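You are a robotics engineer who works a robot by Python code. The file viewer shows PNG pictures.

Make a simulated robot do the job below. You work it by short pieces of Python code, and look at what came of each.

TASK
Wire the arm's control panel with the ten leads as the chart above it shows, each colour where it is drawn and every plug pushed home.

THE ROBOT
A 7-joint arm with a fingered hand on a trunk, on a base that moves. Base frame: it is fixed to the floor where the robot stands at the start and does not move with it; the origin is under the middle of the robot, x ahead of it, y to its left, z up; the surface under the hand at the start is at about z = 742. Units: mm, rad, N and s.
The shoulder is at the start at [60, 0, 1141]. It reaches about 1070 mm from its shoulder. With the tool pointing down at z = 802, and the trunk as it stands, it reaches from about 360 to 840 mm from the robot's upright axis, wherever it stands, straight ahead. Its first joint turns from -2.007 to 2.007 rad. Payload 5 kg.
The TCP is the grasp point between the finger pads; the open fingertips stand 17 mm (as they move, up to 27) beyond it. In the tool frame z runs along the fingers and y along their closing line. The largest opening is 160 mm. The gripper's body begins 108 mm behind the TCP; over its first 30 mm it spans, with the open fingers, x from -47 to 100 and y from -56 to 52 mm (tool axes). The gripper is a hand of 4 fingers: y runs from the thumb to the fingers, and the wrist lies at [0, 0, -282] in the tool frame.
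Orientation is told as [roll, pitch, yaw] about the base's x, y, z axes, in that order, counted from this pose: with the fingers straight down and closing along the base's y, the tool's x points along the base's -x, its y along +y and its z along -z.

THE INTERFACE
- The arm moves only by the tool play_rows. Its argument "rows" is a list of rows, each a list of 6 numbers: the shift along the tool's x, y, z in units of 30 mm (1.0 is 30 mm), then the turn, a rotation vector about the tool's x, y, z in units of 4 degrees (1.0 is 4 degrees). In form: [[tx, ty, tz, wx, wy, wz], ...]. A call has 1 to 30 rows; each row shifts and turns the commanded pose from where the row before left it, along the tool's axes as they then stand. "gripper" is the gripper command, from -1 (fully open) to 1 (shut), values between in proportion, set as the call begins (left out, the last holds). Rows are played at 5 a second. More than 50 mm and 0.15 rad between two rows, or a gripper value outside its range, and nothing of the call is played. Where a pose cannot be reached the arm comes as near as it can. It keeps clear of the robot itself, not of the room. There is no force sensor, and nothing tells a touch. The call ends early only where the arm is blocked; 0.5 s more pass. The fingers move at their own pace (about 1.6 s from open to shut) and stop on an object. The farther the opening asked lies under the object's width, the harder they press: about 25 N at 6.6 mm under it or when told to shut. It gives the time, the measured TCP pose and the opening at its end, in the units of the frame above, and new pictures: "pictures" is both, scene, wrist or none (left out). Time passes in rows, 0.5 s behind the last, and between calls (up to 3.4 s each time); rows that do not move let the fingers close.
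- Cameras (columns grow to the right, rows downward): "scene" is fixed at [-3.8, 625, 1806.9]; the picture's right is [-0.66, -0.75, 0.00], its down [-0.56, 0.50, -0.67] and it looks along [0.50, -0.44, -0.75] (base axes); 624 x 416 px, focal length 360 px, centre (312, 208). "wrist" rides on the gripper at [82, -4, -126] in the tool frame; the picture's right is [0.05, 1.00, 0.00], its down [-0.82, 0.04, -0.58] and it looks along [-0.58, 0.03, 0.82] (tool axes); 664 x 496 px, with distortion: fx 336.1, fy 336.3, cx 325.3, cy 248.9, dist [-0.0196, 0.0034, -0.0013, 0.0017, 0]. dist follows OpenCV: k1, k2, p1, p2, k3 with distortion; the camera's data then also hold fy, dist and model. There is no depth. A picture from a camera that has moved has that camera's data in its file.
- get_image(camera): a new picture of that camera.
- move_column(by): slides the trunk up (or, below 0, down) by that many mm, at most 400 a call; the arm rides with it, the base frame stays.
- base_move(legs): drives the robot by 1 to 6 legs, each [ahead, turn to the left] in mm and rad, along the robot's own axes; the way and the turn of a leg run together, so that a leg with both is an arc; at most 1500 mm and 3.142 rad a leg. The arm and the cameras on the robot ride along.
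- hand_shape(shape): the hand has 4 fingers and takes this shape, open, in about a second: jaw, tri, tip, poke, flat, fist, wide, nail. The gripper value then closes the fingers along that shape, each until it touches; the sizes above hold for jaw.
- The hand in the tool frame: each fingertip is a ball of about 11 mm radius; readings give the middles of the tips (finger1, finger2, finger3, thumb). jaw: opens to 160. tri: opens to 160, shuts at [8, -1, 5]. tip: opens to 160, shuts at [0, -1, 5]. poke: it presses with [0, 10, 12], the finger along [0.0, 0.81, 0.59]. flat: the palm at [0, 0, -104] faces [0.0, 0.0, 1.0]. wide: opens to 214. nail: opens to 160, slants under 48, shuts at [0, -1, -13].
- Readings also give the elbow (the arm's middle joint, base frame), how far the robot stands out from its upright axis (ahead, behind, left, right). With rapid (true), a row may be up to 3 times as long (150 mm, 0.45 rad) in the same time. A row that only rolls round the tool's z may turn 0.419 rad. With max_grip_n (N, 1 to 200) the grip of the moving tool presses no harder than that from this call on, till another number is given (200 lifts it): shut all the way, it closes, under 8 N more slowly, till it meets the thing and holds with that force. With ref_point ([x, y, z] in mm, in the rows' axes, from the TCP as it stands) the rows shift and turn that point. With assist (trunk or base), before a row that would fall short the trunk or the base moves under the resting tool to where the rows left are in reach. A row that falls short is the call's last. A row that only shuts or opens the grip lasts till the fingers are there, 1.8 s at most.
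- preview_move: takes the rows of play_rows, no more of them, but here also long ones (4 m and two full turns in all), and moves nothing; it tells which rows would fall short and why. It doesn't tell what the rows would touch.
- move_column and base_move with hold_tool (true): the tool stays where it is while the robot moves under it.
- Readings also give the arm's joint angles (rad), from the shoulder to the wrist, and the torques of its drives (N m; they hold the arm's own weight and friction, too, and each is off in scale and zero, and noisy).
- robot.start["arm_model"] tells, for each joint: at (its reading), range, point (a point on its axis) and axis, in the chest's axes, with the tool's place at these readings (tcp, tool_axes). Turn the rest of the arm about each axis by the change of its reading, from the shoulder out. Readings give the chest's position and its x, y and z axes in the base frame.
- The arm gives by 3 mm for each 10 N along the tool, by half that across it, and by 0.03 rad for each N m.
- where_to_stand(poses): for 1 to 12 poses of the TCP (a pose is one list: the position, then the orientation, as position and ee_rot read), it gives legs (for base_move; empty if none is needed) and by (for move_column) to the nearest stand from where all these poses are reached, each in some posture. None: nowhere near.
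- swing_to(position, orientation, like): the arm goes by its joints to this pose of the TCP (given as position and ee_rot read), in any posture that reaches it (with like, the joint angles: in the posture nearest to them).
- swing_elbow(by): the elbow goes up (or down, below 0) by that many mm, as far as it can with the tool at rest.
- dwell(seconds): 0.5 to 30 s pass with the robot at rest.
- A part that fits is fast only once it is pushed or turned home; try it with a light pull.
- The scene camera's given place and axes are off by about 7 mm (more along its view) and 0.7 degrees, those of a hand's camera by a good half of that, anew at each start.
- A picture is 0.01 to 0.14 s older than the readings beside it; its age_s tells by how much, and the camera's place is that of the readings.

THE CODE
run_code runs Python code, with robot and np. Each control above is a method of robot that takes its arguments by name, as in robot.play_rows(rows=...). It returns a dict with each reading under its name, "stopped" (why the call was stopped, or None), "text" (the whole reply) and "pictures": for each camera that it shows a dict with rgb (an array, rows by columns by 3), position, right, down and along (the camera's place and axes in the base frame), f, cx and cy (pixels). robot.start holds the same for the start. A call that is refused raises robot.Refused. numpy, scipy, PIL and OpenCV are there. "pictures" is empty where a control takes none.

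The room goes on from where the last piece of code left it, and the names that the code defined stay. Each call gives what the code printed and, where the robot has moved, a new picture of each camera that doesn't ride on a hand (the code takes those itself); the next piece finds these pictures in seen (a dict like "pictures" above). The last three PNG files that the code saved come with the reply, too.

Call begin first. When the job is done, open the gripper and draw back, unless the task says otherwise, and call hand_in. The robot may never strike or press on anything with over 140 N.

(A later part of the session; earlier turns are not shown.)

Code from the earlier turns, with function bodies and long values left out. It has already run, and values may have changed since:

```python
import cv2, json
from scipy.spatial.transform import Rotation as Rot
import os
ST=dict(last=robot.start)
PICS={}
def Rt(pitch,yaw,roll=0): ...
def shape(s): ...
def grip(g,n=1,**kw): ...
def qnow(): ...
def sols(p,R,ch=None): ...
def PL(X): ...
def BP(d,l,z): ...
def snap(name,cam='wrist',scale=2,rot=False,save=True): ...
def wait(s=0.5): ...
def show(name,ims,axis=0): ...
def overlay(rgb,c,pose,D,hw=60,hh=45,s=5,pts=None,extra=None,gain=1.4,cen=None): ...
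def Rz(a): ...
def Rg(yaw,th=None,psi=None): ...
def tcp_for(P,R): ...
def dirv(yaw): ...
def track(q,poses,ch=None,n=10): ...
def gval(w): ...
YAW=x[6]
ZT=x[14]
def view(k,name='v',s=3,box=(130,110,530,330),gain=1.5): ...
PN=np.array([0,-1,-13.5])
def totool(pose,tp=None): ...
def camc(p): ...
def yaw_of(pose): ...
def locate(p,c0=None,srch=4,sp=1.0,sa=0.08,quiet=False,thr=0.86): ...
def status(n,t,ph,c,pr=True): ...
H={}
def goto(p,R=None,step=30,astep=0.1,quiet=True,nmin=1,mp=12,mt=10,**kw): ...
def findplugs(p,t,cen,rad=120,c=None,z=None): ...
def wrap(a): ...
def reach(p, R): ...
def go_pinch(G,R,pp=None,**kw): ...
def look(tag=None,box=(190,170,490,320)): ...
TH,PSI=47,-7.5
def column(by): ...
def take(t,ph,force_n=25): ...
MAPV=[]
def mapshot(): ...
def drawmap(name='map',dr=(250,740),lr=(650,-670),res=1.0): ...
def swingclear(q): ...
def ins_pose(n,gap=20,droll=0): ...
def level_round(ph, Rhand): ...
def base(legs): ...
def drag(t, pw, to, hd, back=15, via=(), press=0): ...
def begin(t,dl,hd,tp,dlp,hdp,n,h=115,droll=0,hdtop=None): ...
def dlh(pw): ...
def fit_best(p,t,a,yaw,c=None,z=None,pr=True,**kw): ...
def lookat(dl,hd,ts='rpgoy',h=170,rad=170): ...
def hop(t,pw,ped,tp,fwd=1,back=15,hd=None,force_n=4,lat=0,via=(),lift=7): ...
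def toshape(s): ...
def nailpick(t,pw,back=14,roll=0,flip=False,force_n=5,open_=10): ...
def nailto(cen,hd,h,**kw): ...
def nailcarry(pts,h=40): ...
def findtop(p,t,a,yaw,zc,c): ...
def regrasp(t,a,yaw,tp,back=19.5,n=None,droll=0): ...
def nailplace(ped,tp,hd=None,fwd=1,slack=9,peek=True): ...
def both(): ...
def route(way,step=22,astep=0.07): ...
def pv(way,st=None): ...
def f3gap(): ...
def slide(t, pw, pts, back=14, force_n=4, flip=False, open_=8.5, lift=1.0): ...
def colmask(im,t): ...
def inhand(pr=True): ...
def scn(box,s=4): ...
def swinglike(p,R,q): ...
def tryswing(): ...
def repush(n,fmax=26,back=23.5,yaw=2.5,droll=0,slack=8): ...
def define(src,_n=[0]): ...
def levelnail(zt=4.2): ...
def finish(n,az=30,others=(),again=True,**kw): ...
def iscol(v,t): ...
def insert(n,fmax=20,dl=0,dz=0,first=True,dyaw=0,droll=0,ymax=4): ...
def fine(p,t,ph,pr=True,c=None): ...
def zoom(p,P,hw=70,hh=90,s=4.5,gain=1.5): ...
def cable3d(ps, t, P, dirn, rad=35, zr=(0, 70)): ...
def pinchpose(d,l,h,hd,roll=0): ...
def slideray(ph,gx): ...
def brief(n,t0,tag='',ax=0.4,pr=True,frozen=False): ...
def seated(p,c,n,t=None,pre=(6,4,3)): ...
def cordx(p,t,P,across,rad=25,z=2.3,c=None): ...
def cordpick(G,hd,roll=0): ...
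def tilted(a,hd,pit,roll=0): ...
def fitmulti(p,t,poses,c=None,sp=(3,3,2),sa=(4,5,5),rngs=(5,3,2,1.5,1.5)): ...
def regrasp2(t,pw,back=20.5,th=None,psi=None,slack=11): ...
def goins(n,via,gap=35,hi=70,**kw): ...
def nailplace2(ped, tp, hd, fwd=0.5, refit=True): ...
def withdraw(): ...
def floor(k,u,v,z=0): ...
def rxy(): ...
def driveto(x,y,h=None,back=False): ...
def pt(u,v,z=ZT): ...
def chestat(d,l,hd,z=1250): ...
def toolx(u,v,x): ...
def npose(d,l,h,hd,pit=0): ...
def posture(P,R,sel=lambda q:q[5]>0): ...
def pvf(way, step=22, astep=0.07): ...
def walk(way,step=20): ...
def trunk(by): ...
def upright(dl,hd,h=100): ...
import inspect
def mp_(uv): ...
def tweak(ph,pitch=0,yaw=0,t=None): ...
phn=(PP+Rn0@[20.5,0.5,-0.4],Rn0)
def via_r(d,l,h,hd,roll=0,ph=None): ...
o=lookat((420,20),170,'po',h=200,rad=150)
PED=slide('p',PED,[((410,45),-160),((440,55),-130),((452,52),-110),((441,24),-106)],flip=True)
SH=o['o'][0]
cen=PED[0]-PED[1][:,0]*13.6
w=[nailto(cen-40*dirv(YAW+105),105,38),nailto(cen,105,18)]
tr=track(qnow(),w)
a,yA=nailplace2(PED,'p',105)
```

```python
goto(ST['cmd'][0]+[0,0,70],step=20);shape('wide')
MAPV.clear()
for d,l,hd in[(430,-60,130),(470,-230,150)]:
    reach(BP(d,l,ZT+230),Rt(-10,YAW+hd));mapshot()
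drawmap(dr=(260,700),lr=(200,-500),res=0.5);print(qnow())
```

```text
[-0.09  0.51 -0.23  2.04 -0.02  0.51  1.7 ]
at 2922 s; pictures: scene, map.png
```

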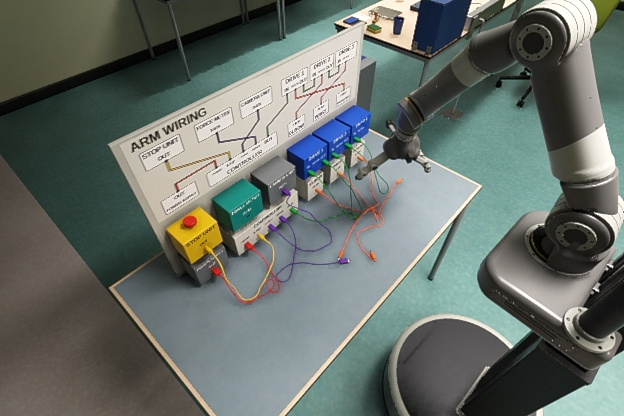

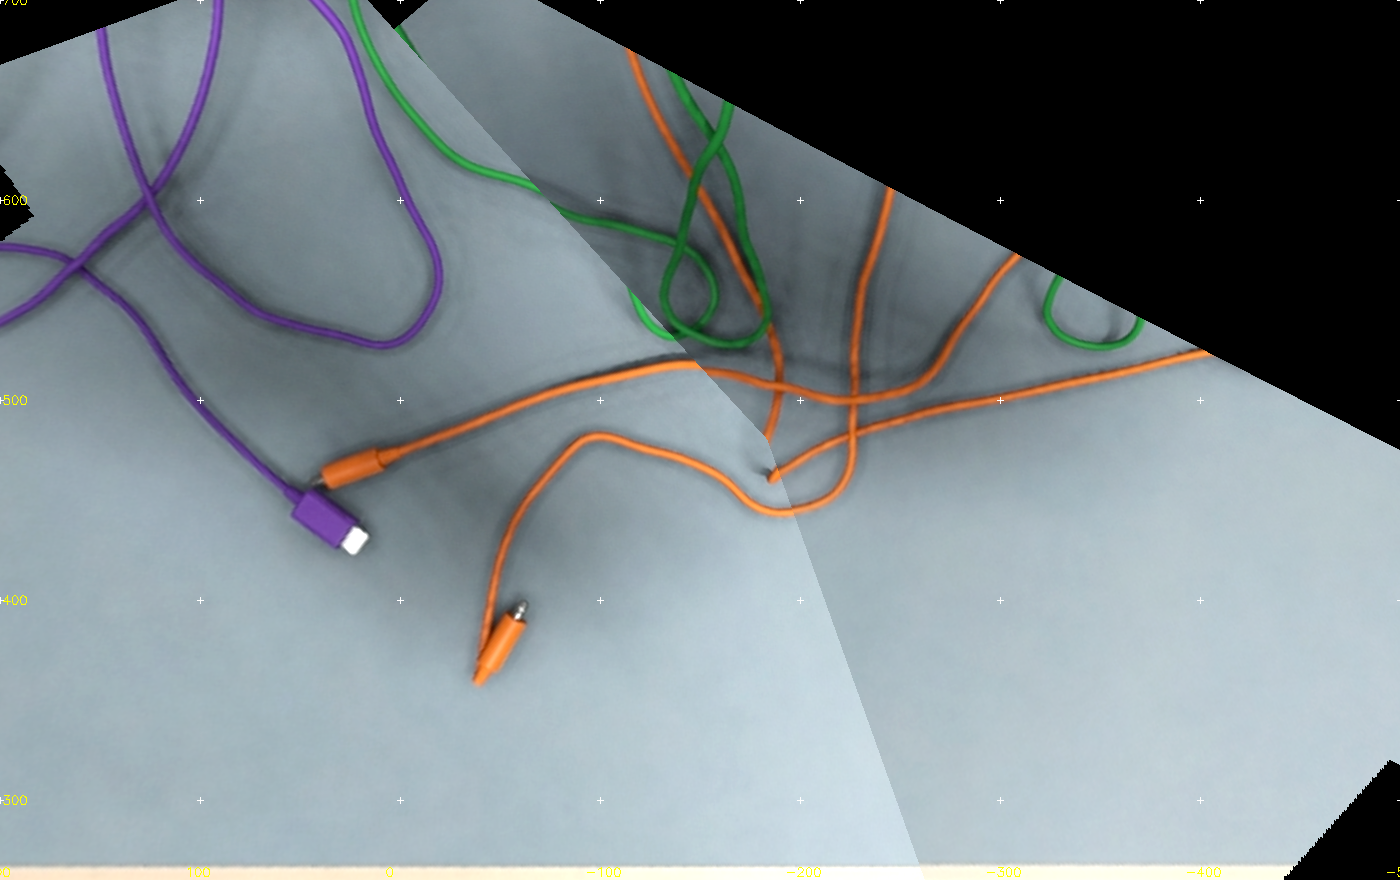

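```python
shape('tip');o=lookat((455,25),112,'po',h=150,rad=70)
SH=o['o'][0];PED=o['p'][0]
upright((465,20),110,80)
nailpick('o',SH,back=17,force_n=7,open_=8);H['ph']=level_round(H['ph'],Rt(0,0));inhand();show('v',ST['ims']+[cv2.resize(ST['ov'],(395,300))],1);print(qnow())
```

```text
plug p [435.   24.    6.2] hd -125.3 n 26 19
plug o [463.3  34.4   5.4] hd 109.7 n 27 26
plug o [464.7  34.7   8.7] hd 109.3 n 48 43
nail h [15.6 10.5 12.3] F 6 opening 6.5
in hand rpy [ -0.   -0.1 109. ] tips [[-17.0, 13.6, 3.3], [-16.0, -15.2, 5.3]] op 6.5
[-0.56  1.02 -0.27  1.76  0.44  0.5   2.5 ]
at 2938 s; pictures: scene, s.png, v.png
```

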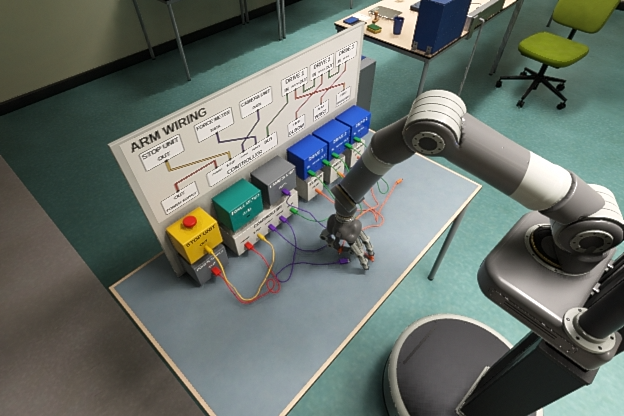

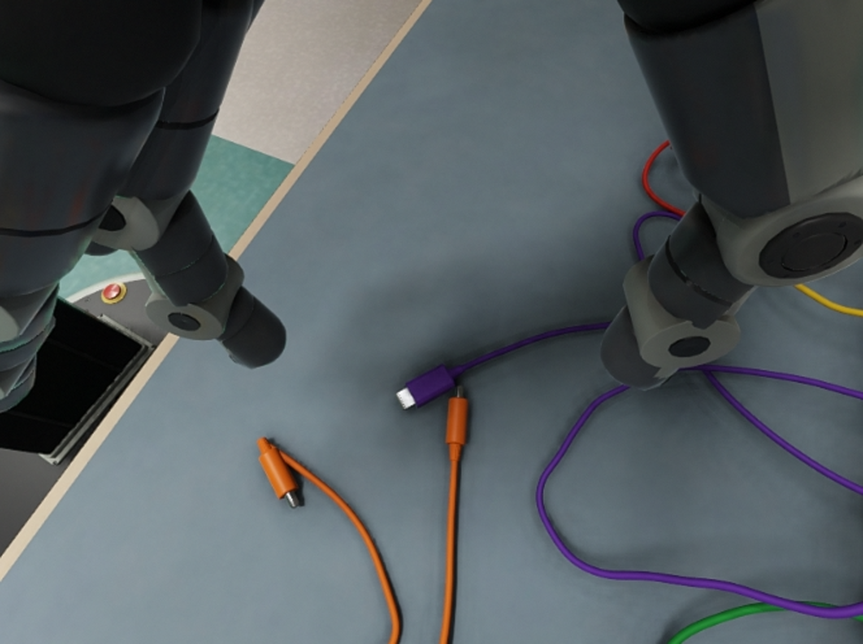

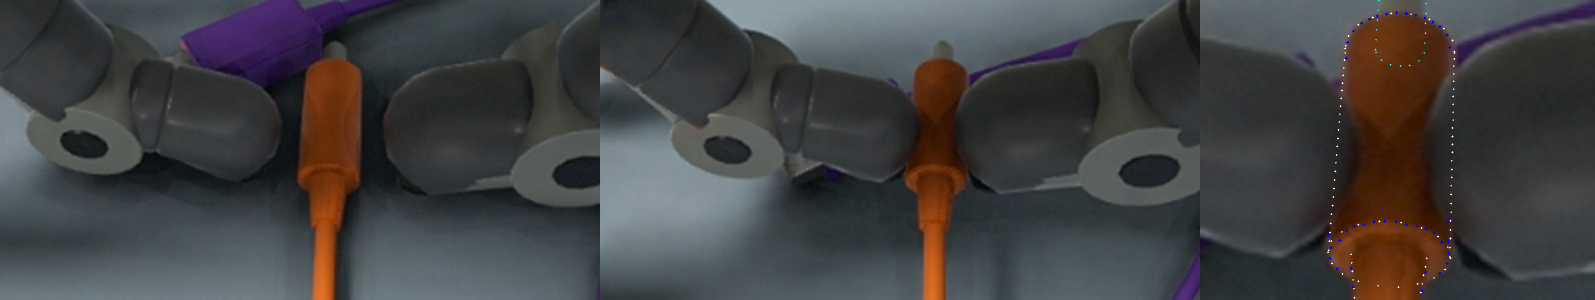

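```python
define('''
def nailplace3(ped,tp,hd,over=(15,12),fwd=1.5,side=0,look_=(-8,-22,42)):
    t=H['t'];D=DIM[t];yA=hd+YAW;hp_=DIM[tp]['H'];zc=hp_+D['H']/2;cen=ped[0]-ped[1][:,0]*DIM[tp]['L']/2;f,l=dirv(yA),dirv(yA+90)
    goto(*nailto(cen+look_[0]*f+look_[1]*l,hd,zc+look_[2]),step=14,astep=0.08,mt=-5);p=snap('g',save=False)
    if ST['last']['opening']<2: raise Exception('dropped')
    H['ph']=fit_hand(p,t,H['ph'],sp=(3,1.5,1.5),sa=(6,5,6),pre=(8,5,3),quiet=True)
    if D['rd']: H['ph']=level_round(H['ph'],Rt(0,0))
    ped=fit_best(p,tp,ped[0],yaw_of(ped),sp=4,sy=6,pre=(8,5,3));cen=ped[0]-ped[1][:,0]*DIM[tp]['L']/2;ST['ped']=ped
    Rw=nailto(cen,hd,zc)[1]@H['ph'][1];low=-((vbody(D)+[D['L']/2,0,0])@Rw.T)[:,2].min()
    zl=hp_+max(D['H']/2,low-0.5);bz=0.6*(toolrep(p)[0]-p['cmd'][0])[2];cen=cen+fwd*f+side*l
    goto(*nailto(cen+over[0]*f+over[1]*l,hd,zl+7-bz),step=10,mt=-15);wait(0.4)
    goto(*nailto(cen,hd,zl+4-bz),step=6,mt=-15);goto(*nailto(cen,hd,zl-0.3-bz),step=2.5,mt=-15)
    i0=look();grip(gval(D['W']+3.5),max_grip_n=200);i1=look();wait(0.6);i2=look();show('pl',[i0,i1,i2],1)
    return np.r_[(cen+f*D['L']/2)[:2],ZT+zc],yA
''')
a,yA=nailplace3(PED,'p',103,over=(14,18));print(qnow())
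```

```text
plug p [436.2  24.2   6. ] hd -126.8 n 25 20
Traceback (most recent call last):
  File "code317", line 16, in <module>
    a,yA=nailplace3(PED,'p',103,over=(14,18));print(qnow())
         ~~~~~~~~~~^^^^^^^^^^^^^^^^^^^^^^^^^^
  File "code21", line 9, in wait
    def wait(s=0.5): return upd(robot.dwell(seconds=s))
                                ~~~~~~~~~~~^^^^^^^^^^^
Refused: 0.4 is not a number from 0.5 to 30
at 2940 s; pictures: scene
```

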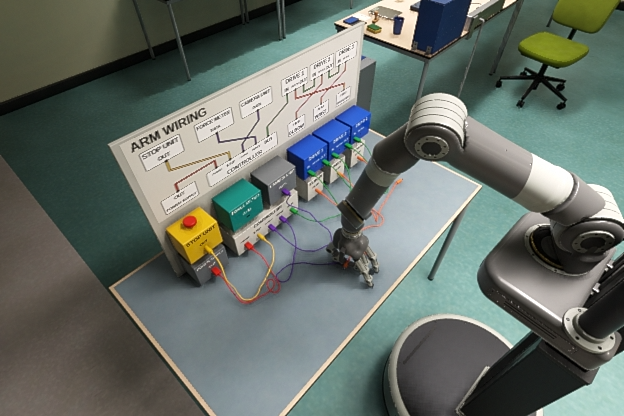

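```python
define(inspect.getsource(nailplace3).replace('wait(0.4)','wait(0.5)'))
a,yA=nailplace3(ST['ped'],'p',103,over=(14,18),look_=(2,-20,42));print(qnow())
```

```text
plug p [435.7  25.9   5.3] hd -127.1 n 31 23
[-0.6   1.04 -0.26  1.81  0.53  0.44  2.6 ]
at 2947 s; pictures: scene, pl.png
```

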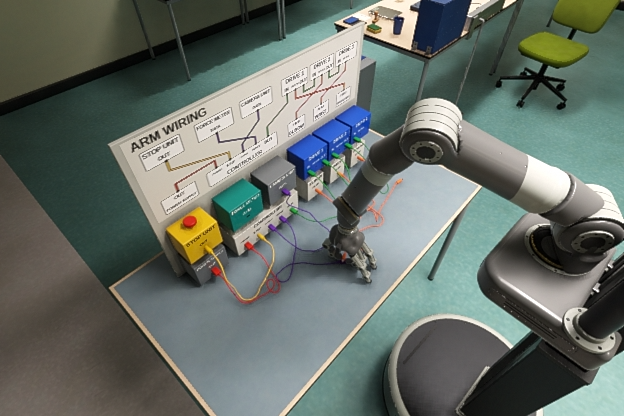

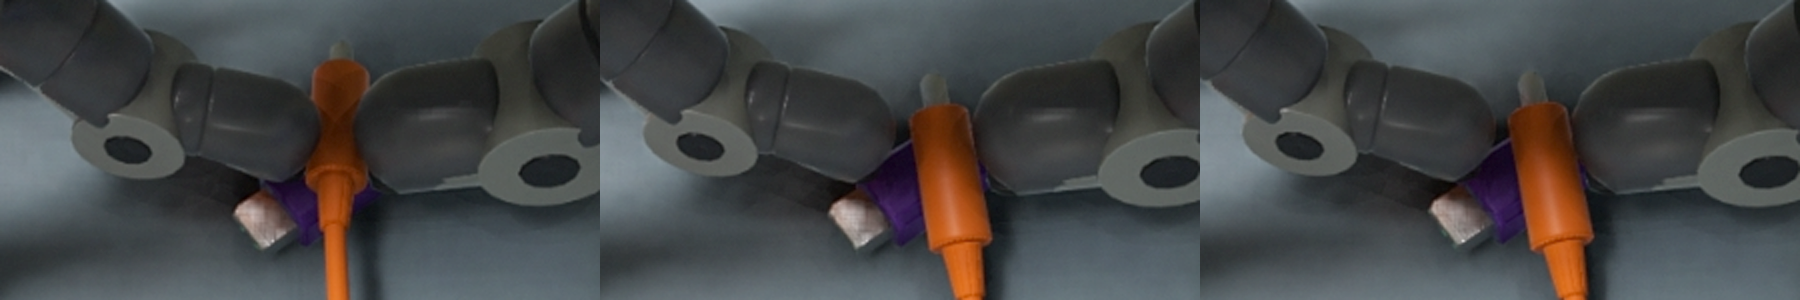

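```python
grip(1,max_grip_n=6);print(ST['last']['opening'])
goto(ST['cmd'][0]+[0,0,14],step=7,mt=-15);i0=look()
R=Rt(0,YAW+106);go_pinch(BP(470,-35,ZT+34),R,PN,step=12,mt=-15);go_pinch(BP(472,-35,ZT+15),R,PN,step=7,mt=-15);i1=look()
grip(gval(24),max_grip_n=200);goto(ST['cmd'][0]+[0,0,40],step=10,mt=-15);i2=look();show('v',[i0,i1,i2],1)
```

```text
11.3
at 2955 s; pictures: scene, v.png
```

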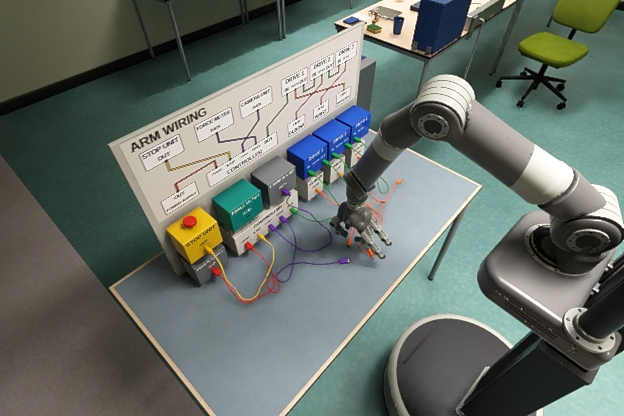

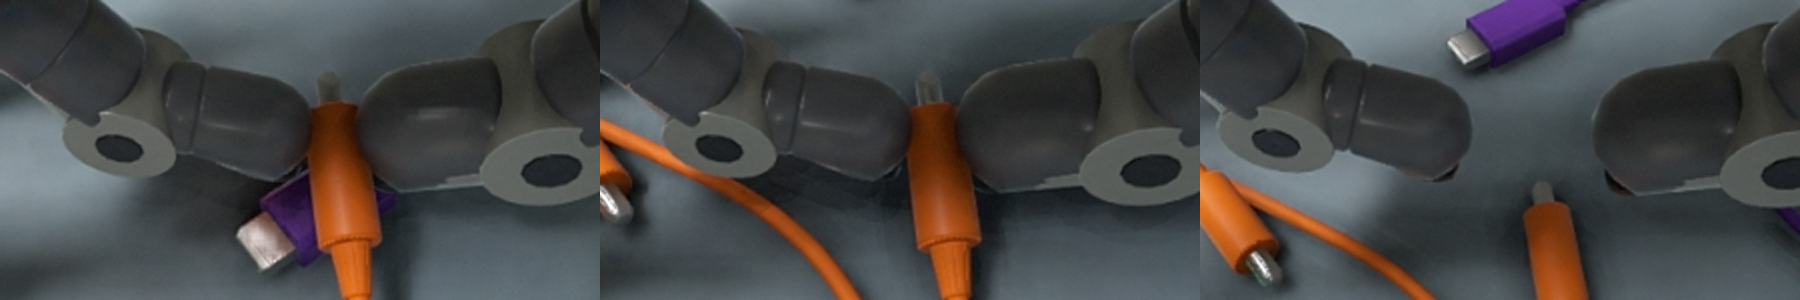

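```python
goto(ST['cmd'][0]+[0,0,100]);shape('tip');grip(gval(40))
goto(BP(440,0,ZT+170),Rt(0,YAW+200));goto(BP(440,20,ZT+170),Rt(0,YAW+300));goto(BP(440,30,ZT+150),Rt(0,YAW+53));print(qnow())
upright((443,33),53,90);p=snap('g',save=False);PED=fit_best(p,'p',ST['ped'][0],yaw_of(ST['ped']),sp=6,sy=10)
PED=slide('p',PED,[((425,90),-120),((400,165),-105),((385,195),-88),((395,140),-76),((425,75),-68),((466,0),-66)],flip=True);print(PL(PED[0]),wrap(yaw_of(PED)-YAW),qnow())
show('s',[view('g',None,1,(30,40,630,460),1.2)],1)
```

```text
[ 0.2   0.86  0.71  1.94 -1.09  0.81 -1.72]
swung [-0.28  0.53  0.13  1.97 -0.3   0.76 -2.29]
plug p [434.   24.4   7.8] hd -127.0 n 38 29
plug p [433.3  22.7   7.4] hd -126.8 n 50 42
slide opening 13.0
plug p [466.3  -1.4   7.7] hd -72.6 n 45 34
[466.28  -1.42 748.78] -72.6276188693549 [-0.03  0.98  0.37  1.82 -0.85  0.55 -2.87]
at 2995 s; pictures: scene, v.png, s.png
```

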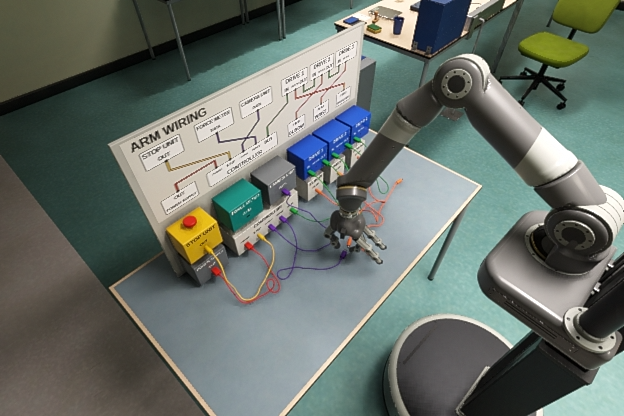

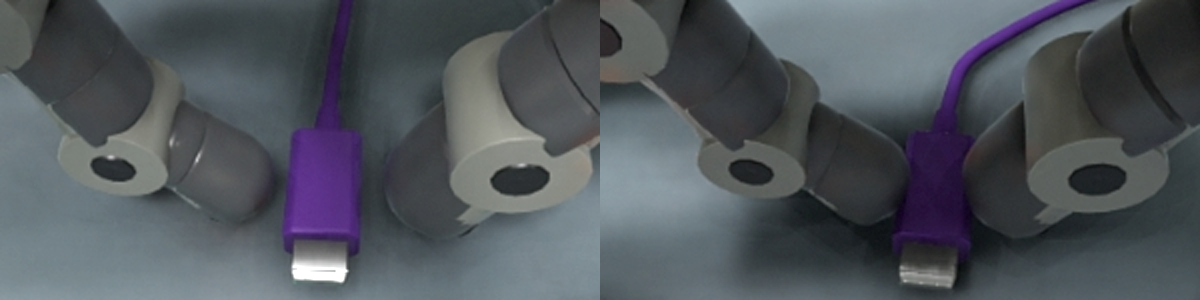

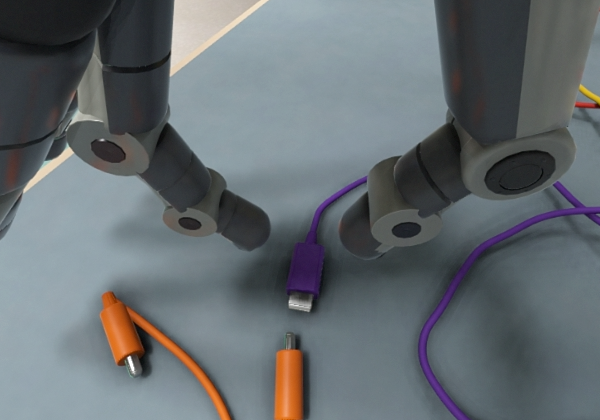

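```python
goto(ST['cmd'][0]-50*dirv(YAW+112)+[0,0,15],Rt(0,YAW+110));p=snap('g',save=False)
fs=[f for f in findplugs(p,'o',BP(475,-40,ZT),45)];print([(PL(f[0]).round(),wrap(f[1]-YAW)) for f in fs])
SH=fit_best(p,'o',*fs[0])
nailpick('o',SH,back=14,force_n=7,open_=8);H['ph']=level_round(H['ph'],Rt(0,0));inhand();show('v',ST['ims']+[cv2.resize(ST['ov'],(395,300))],1);print(qnow())
a,yA=nailplace3(PED,'p',108,over=(10,0),fwd=3,look_=(-25,-12,42));print(qnow())
```

```text
[(array([473., -28., 747.]), np.float64(117.94347689987842))]
plug o [474.4 -30.1   6.6] hd 117.0 n 35 33
plug o [474.  -30.    8.6] hd 116.9 n 48 39
nail h [13.7 11.1 13. ] F 6 opening 0.3
Traceback (most recent call last):
  File "code321", line 4, in <module>
    nailpick('o',SH,back=14,force_n=7,open_=8);H['ph']=level_round(H['ph'],Rt(0,0));inhand();show('v',ST['ims']+[cv2.resize(ST['ov'],(395,300))],1);print(qnow())
    ~~~~~~~~^^^^^^^^^^^^^^^^^^^^^^^^^^^^^^^^^^
  File "code100", line 16, in nailpick
    if op<2: show('v',ST['ims'],1);raise Exception('missed')
                                   ^^^^^^^^^^^^^^^^^^^^^^^^^
Exception: missed
at 3005 s; pictures: scene, v.png
```

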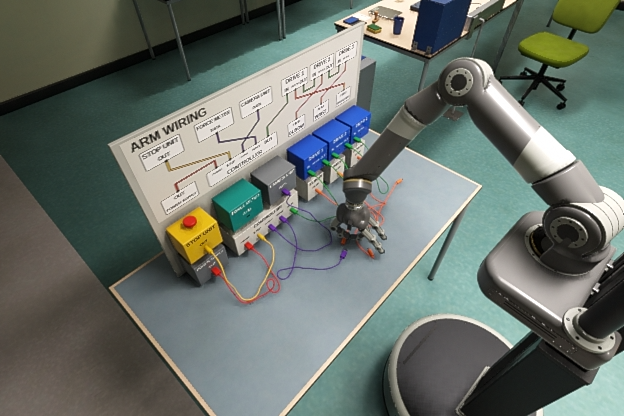

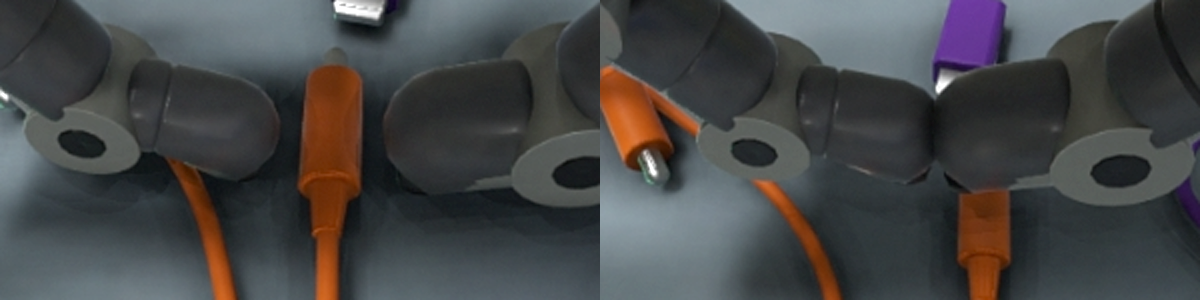

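```python
grip(gval(40),max_grip_n=200);goto(ST['cmd'][0]+[0,0,12]-8*dirv(YAW+117));p=snap('g',save=False)
fs=[f for f in findplugs(p,'o',BP(482,-40,ZT),45)];print([(PL(f[0]).round(),wrap(f[1]-YAW)) for f in fs])
SH=fit_best(p,'o',*fs[0]);show('s',[view('g',None,1,(30,40,630,460),1.2)],1)
nailpick('o',SH,back=13,force_n=7,open_=7);H['ph']=level_round(H['ph'],Rt(0,0));inhand();show('v',ST['ims']+[cv2.resize(ST['ov'],(395,300))],1);print(qnow())
```

```text
[(array([497., -19., 747.]), np.float64(113.22726310530561))]
plug o [498.5 -17.6   8.7] hd 115.3 n 41 34
plug o [498.  -18.4   8.3] hd 115.0 n 46 41
nail h [15.2 11.1 12.5] F 5 opening 6.0
in hand rpy [ -0.   -1.  114.4] tips [[-14.5, 15.0, 3.5], [-14.7, -14.4, 5.7]] op 6.0
[ 0.13  1.1   0.47  1.69 -1.02  0.66 -2.96]
at 3014 s; pictures: scene, s.png, v.png
```

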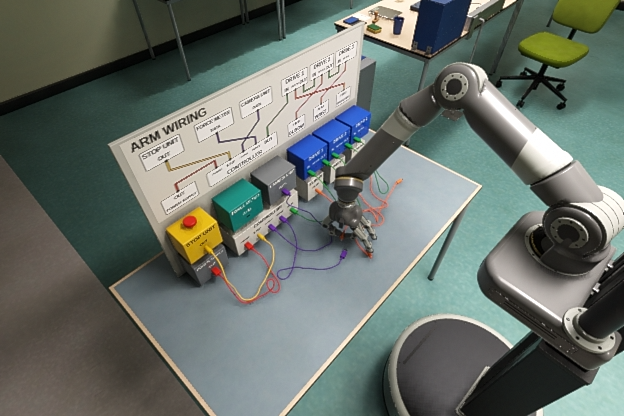

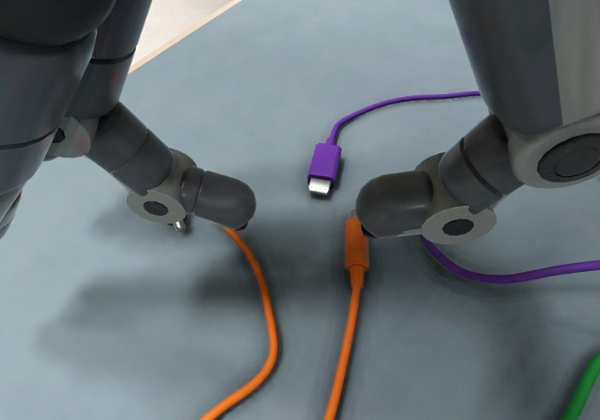

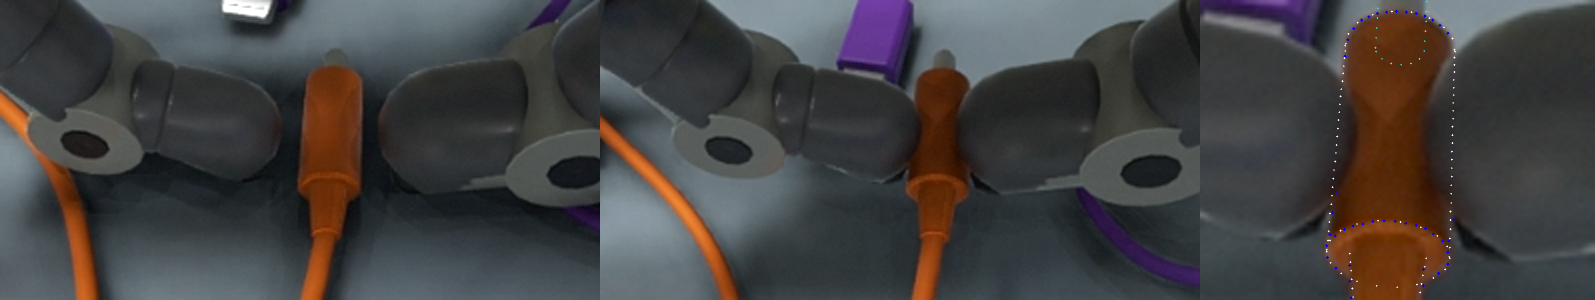

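```python
a,yA=nailplace3(PED,'p',108,over=(8,16),fwd=3,side=0.5,look_=(-28,-14,42));print(qnow())
```

```text
Traceback (most recent call last):
  File "code323", line 1, in <module>
    a,yA=nailplace3(PED,'p',108,over=(8,16),fwd=3,side=0.5,look_=(-28,-14,42));print(qnow())
         ~~~~~~~~~~^^^^^^^^^^^^^^^^^^^^^^^^^^^^^^^^^^^^^^^^^^^^^^^^^^^^^^^^^^^
  File "code98", line 17, in fit_best
    show('bad',[np.ascontiguousarray(p['rgb'][::-1,::-1])]);raise Exception('poor fit')
                                                            ^^^^^^^^^^^^^^^^^^^^^^^^^^^
Exception: poor fit
at 3016 s; pictures: scene, bad.png
```

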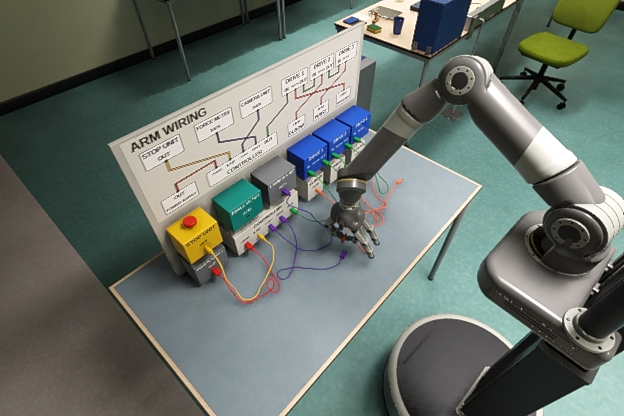

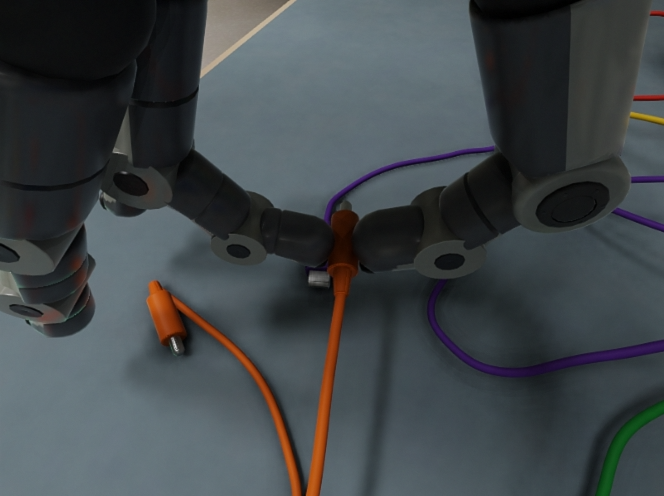

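```python
os.remove('bad.png')
a,yA=nailplace3(PED,'p',108,over=(8,14),fwd=3,side=0.5,look_=(2,20,42));print(qnow())
```

```text
plug p [466.2   1.9   7.3] hd -72.9 n 41 32
[-0.01  1.09  0.4   1.78 -1.02  0.54 -2.63]
at 3022 s; pictures: scene, pl.png
```

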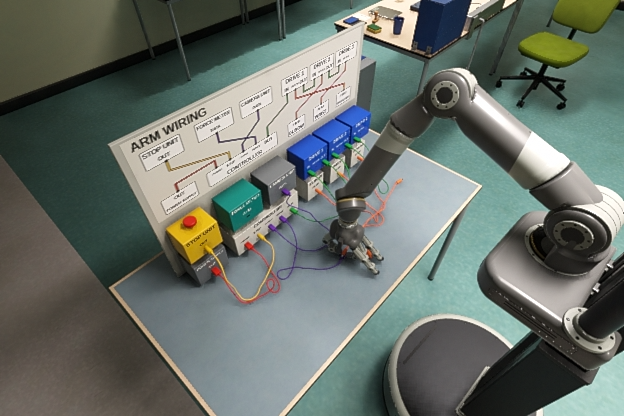

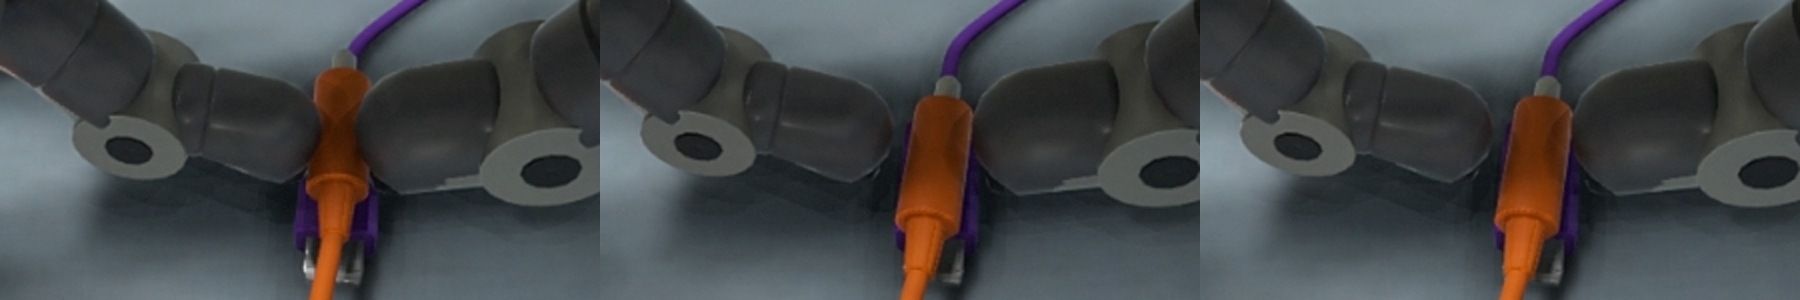

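```python
grip(gval(12.2+7),max_grip_n=200);i1=look();wait(1);i2=look();show('pl',[i1,i2],1)
```

```text
at 3024 s; pictures: scene, pl.png
```

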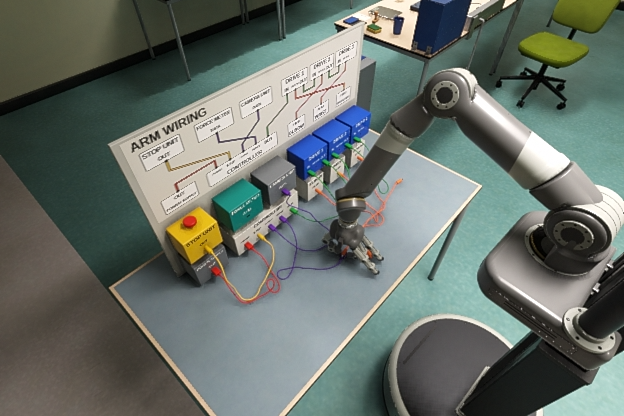

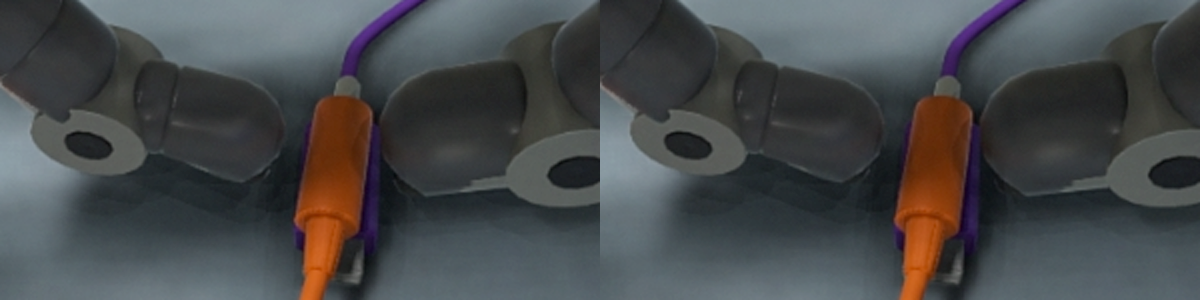

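```python
withdraw()
pw,ph=regrasp('o',a-5*dirv(yA),yA-7,'p',back=21,n='d1m',droll=90);print(PL(pw[0]),wrap(yaw_of(pw)-YAW),qnow())
```

```text
top [460.   22.7  20.8] hd 102.9 pitch 2.5 42 37
Traceback (most recent call last):
  File "code102", line 21, in regrasp
    goto(ST['cmd'][0]+[0,0,70]);swingto(tcp_for(G+[0,0,115],R),R,then=then)
                                ~~~~~~~^^^^^^^^^^^^^^^^^^^^^^^^^^^^^^^^^^^^
  File "code78", line 23, in swingto
    goto(ST['cmd'][0]+BP(min(0,520-ST['cmd'][0]@NP),0,120));return swingto(p,R,then,retry=retry-1 if retry is not True else 1)
                                                                   ~~~~~~~^^^^^^^^^^^^^^^^^^^^^^^^^^^^^^^^^^^^^^^^^^^^^^^^^^^^
  File "code78", line 23, in swingto
    goto(ST['cmd'][0]+BP(min(0,520-ST['cmd'][0]@NP),0,120));return swingto(p,R,then,retry=retry-1 if retry is not True else 1)
                                                                   ~~~~~~~^^^^^^^^^^^^^^^^^^^^^^^^^^^^^^^^^^^^^^^^^^^^^^^^^^^^
  File "code78", line 22, in swingto
    if not retry: raise Exception('no safe swing')
                  ^^^^^^^^^^^^^^^^^^^^^^^^^^^^^^^^
Exception: no safe swing
at 3036 s; pictures: scene
```

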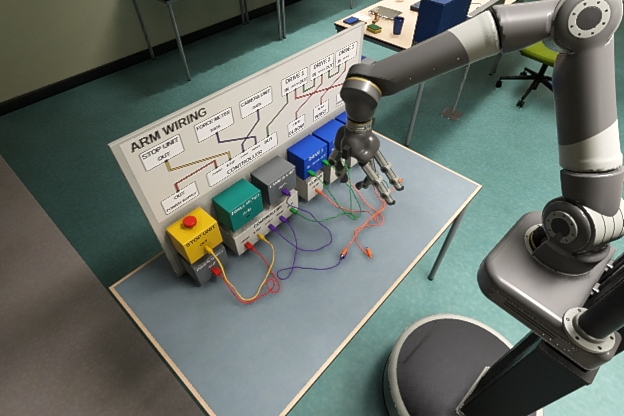

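```python
pwS=(BP(460,22.7,ZT+18.5),Rz(YAW+103));Rr=Rg(YAW+103);G=pwS[0]-21*pwS[1][:,0]
goto(BP(350,-10,ZT+330));print(qnow())
def stage(R,then,cands,sel=lambda q:True):
    out=[]
    for c in cands:
        P=BP(c[0],c[1],ZT+c[2])
        for q in sols(P,R):
            tr=track(q,then)
            if tr and sel(q): out.append((tr[0],c,q,swingclear(q),tr[2]))
    for m,c,q,ok,qs in out: print('%.2f'%m,c,q.round(2),ok,qs[-1].round(2))
    return out
then=[(tcp_for(G+[0,0,60],Rr),Rr),(tcp_for(G,Rr),Rr),(tcp_for(G+[0,0,80],Rr),Rr),via_r(480,-60,150,65,25,phn),via_r(520,-130,180,25,65,phn),ins_pose('d1m',95,90),ins_pose('d1m',-10,90)]
out=stage(Rr,then,[(380,30,200),(350,30,250),(330,60,220)])
```

```text
[ 0.72  0.37  1.21  2.2  -0.73  1.   -2.89]
0.12 (380, 30, 200) [-0.05  0.79 -0.06  1.92  0.51  1.3   1.73] True [ 0.23  1.48 -0.08  1.3   1.5   1.93  2.88]
0.74 (380, 30, 200) [-0.08  0.79 -0.1   1.93 -1.87 -1.32 -0.69] True [ 0.56  1.53  0.39  1.3  -1.02 -1.51  0.69]
0.12 (350, 30, 250) [-0.04  0.64 -0.06  2.05  0.48  1.32  1.75] True [ 0.24  1.47 -0.07  1.3   1.49  1.92  2.88]
0.61 (350, 30, 250) [-0.06  0.64 -0.08  2.05 -1.91 -1.33 -0.65] True [ 0.57  1.53  0.4   1.3  -1.03 -1.49  0.68]
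0.12 (330, 60, 220) [-0.1   0.68 -0.05  2.1   0.6   1.23  1.72] True [ 0.22  1.48 -0.09  1.3   1.51  1.94  2.88]
0.57 (330, 60, 220) [-0.12  0.68 -0.08  2.1  -1.85 -1.24 -0.75] True [ 0.56  1.53  0.39  1.3  -1.02 -1.51  0.69]
at 3038 s; pictures: scene
```

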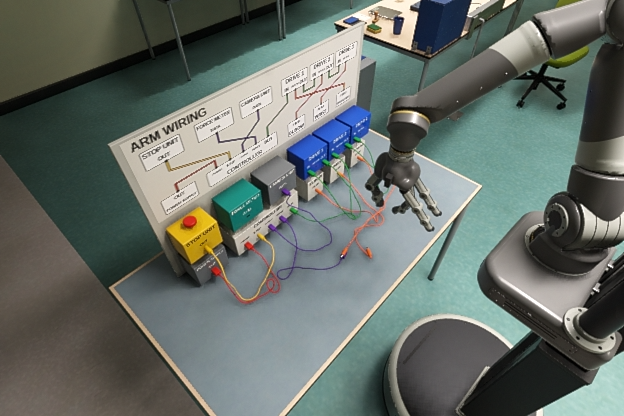

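```python
m,c_,q,ok,_=out[1];swinglike(BP(c_[0],c_[1],ZT+c_[2]),Rr,q)
print(TH,PSI)
for roll in(0,4,6):
    Rw=pwS[1]@Rot.from_euler('x',roll,degrees=True).as_matrix();R=Rw@Rg(0);T=tcp_for(G,R)
    print(roll,[(PL(T+R@np.array(x))-[0,0,ZT]).round() for x in([30,124,-15],[30,112,-6],[0,17,5],[0,-19,4])])
pw4=(pwS[0],pwS[1]@Rot.from_euler('x',4,degrees=True).as_matrix())
pw,ph=regrasp2('o',pw4,back=21);print(PL(pw[0]),wrap(yaw_of(pw)-YAW),qnow())
show('s',[view('g',None,1,(0,40,664,460),1.2)],1)
```

```text
swung [-0.08  0.79 -0.1   1.92 -1.87 -1.32 -0.68]
47 -7.5
0 [array([357., -70.,  21.]), array([366., -60.,  14.]), array([448.,  -3.,  20.]), array([482.,   8.,  17.])]
4 [array([358., -70.,  29.]), array([366., -60.,  21.]), array([448.,  -3.,  21.]), array([482.,   8.,  16.])]
6 [array([358., -70.,  34.]), array([366., -60.,  25.]), array([448.,  -3.,  22.]), array([482.,   8.,  15.])]
multi [457.6  25.2  17.5] rpy [  4.    0.6 102.8] 64 50
multi [456.2  26.   16. ] rpy [  4.    0.8 102.9] 64 53
tips [[-22.7, 22.0, 2.9], [-20.7, -24.5, 1.4]]
multi [455.6  26.   14.9] rpy [  4.    0.6 103.1] 64 53
tips [[-22.2, 21.7, 2.5], [-20.3, -24.8, 1.0]]
multi [454.7  26.1  13.8] rpy [  4.    0.6 103.1] 64 56
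tips [[-22.3, 21.4, 2.5], [-19.4, -24.5, 0.1]]
[454.67  26.06 754.86] 103.13773573231578 [-0.02  1.34 -0.09  1.33 -1.87 -1.42 -0.58]
at 3047 s; pictures: scene, v.png, s.png
```

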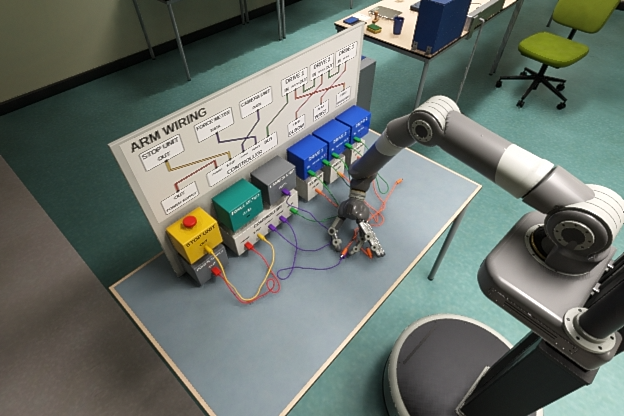

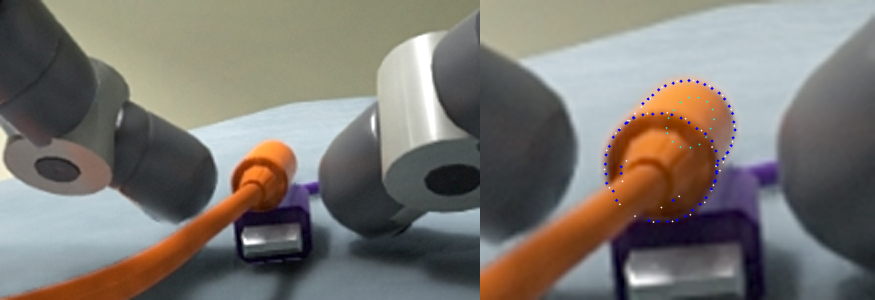

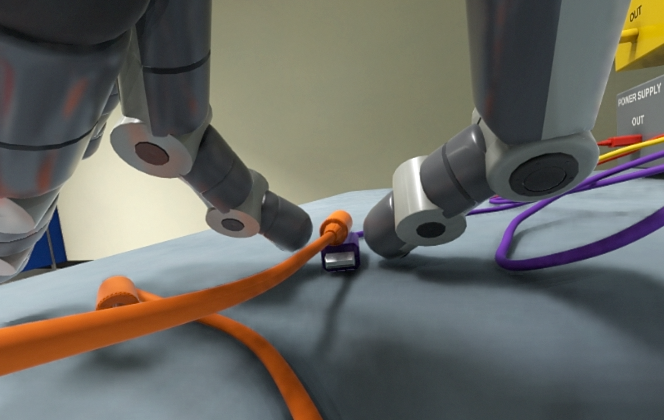

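```python
goto(ST['cmd'][0]+[0,0,3.0],mt=-8);p=snap('g',save=False);pw=fitmulti(p,'o',[(pw[0]+[0,0,2.5],pw[1])],c=camc(p),sp=(1,2,2),sa=(1.5,2,2))
ph=totool(pw,ST['cmd']);T=(np.array(p['tips'])-ph[0])@ph[1];print(T[[1,3]].round(1))
if abs(T[[1,3],2].mean()-0.8)<1.3:
    take('o',ph);H['ph']=level_round(H['ph'],Rg(0));both()
```

```text
multi [456.1  27.3  16.1] rpy [  4.    0.8 103.1] 65 54
[[-23.2  23.1   3.2]
 [-21.1 -24.8   0.7]]
opening 6.9
hand d [-2.8  0.   1.7 -0.  -0.2  0.7] sd [0.6 0.1 0.1 0.1 0.2 0.3] n 48 35 mad 0.25 tips [[-19.8, 12.8, 0.8], [-19.6, -14.8, -0.5], [-7.3, 95.8, 32.0]]
at 3052 s; pictures: scene, v.png
```

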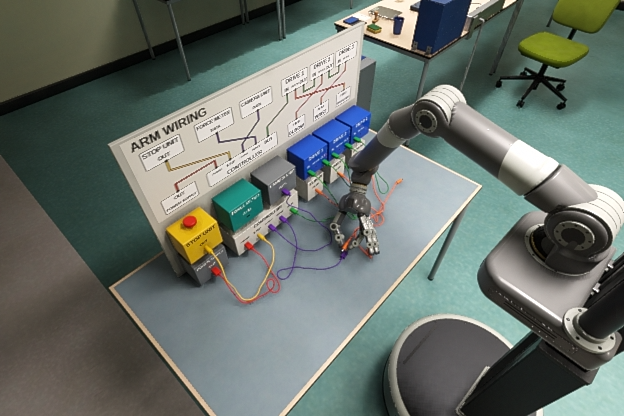

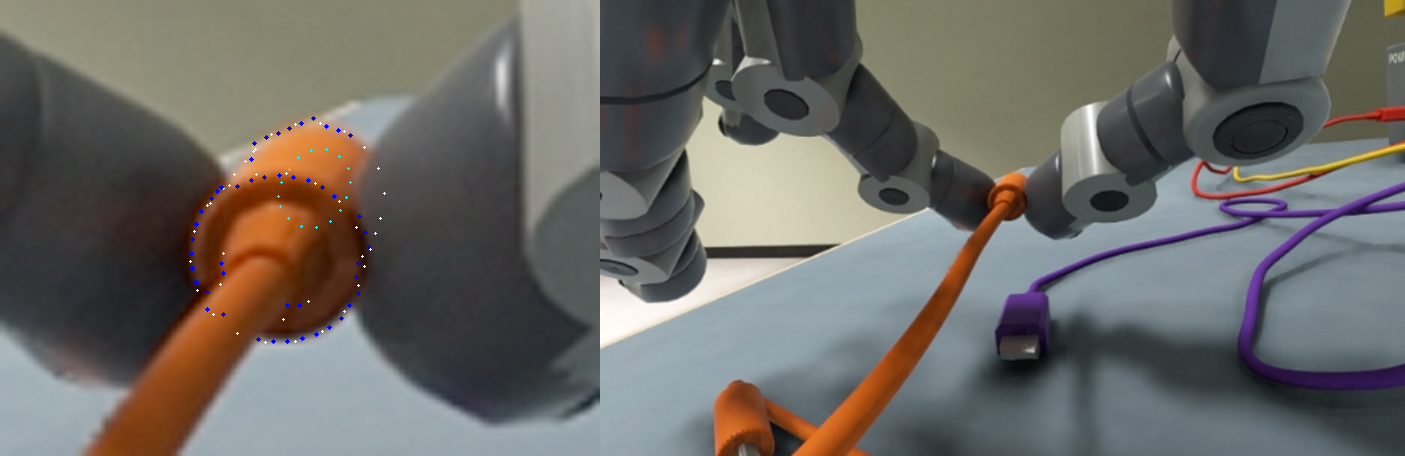

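```python
H['ph']=level_round(fine(PICS['g'],'o',H['ph']),Rg(0))
walk([via_r(455,0,110,98,5),via_r(460,-60,160,65,30),via_r(490,-115,190,28,65),via_r(560,-130,190,4,88)])
p=snap('g',save=False);H['ph']=fine(p,'o',H['ph'],pr=2);c=locate(p,quiet=True);print('nloc',ST['nloc']);status('d1m','o',H['ph'],c)
show('v',[ST['ov'],cv2.resize(view('g',None,1,(0,0,664,496),1.2),(610,456))],1);show('s',[scn((270,110,450,270),5)],1)
```

```text
fine 24.5 48 37 (-5, 2) dyaw -0.2 tip shift [ 0.1 -0.1 -0. ] tips [[-19.9, 12.8, 0.8], [-19.6, -14.8, -0.5]]
0 [ 0.01  1.1  -0.12  1.55 -1.86 -1.44 -0.51] [ 320. -152. 1366.]
1 [ 0.21  1.04 -0.1   1.67 -1.69 -1.57  0.  ] [ 298. -226. 1391.]
2 [ 0.56  1.13  0.07  1.77 -1.37 -1.68  0.45] [ 258. -337. 1356.]
3 [ 0.72  1.33  0.28  1.79 -1.06 -1.67  0.51] [ 240. -389. 1280.]
fine 24.4 41 35 (-5, 2) dyaw 0.9 tip shift [ 1.7  0.2 -6.8] tips [[-22.3, 13.1, 1.8], [-21.7, -15.7, 1.4]]
fine 24.2 38 34 (-5, -2) dyaw -0.8 tip shift [ 1.3 -1.  -6.6] tips [[-22.1, 13.3, 1.7], [-20.7, -15.4, 1.4]]
nloc 75
tip rel socket (in,left,up) [-152.67    2.84   20.08] roll,pitch,yaw [88.3  0.5 14.4]
at 3061 s; pictures: scene, v.png, s.png
```

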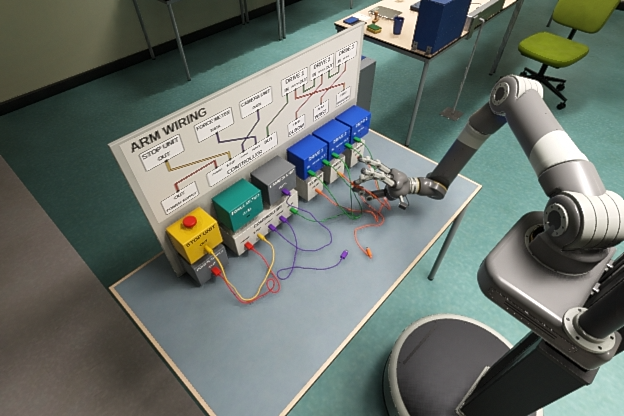

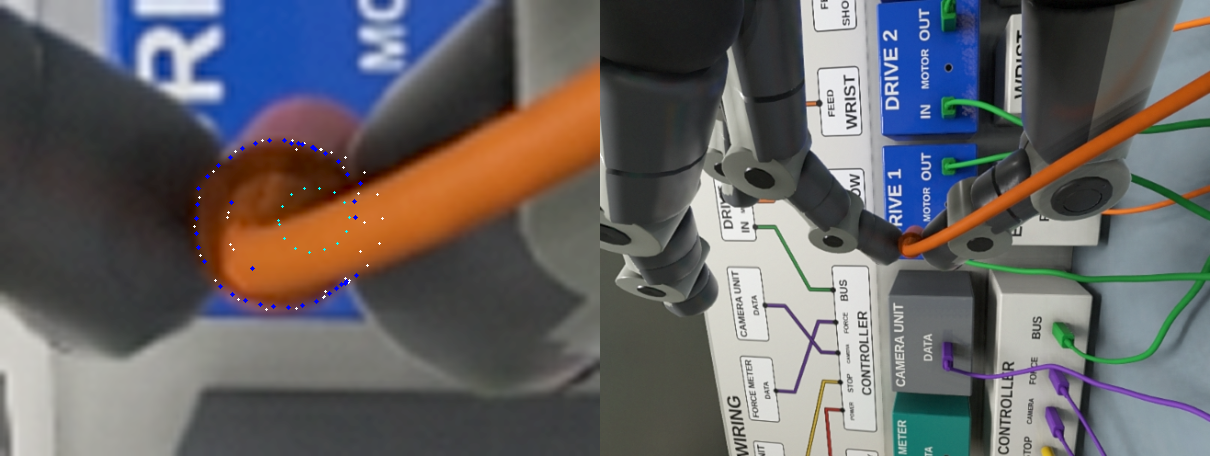

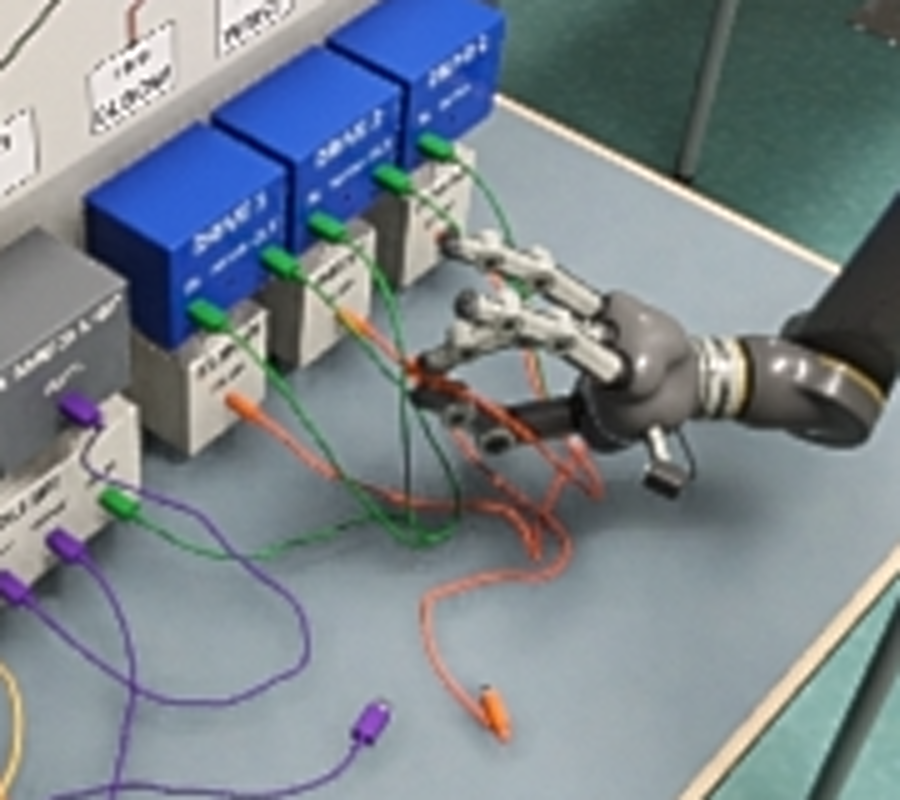

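```python
define('''
def overlay(p,t,ph,c=None,box=(285,205,365,275),s=9):
    c=CT if c is None else c;D=DIM[t];im,m=crop(p,*box,s);im=np.ascontiguousarray((255*np.clip(im/255*1.4,0,1)**0.85).astype(np.uint8))
    th=np.linspace(0,2*np.pi,40,endpoint=False)
    for x,r,col in((0,D['W']/2,(255,255,0)),(-D['L'],D['W']/2,(255,255,255)),(-D['L']-10,2.6,(0,255,0)),(D['tl'],D['tw']/2,(0,255,255))):
        for u in m(proj(c,ph[0]+np.c_[0*th+x,r*np.cos(th),r*np.sin(th)]@ph[1].T)): cv2.circle(im,(int(u[0]),int(u[1])),1,col,-1)
    return im[::-1,::-1]
''')
ph1=level_round((ph[0]+ph[1]@[-2.8,0,1.7],ph[1]@Rot.from_euler('yz',[-0.2,0.7],degrees=True).as_matrix()),Rg(0))
print(((np.array(p['tips'])[[1,3]]-ph1[0])@ph1[1]).round(1))
show('v',[overlay(p,'o',ph1),overlay(p,'o',H['ph'])],1)
```

```text
[[-19.8  13.    0.8]
 [-19.  -15.7   0.1]]
at 3061 s; pictures: v.png
```

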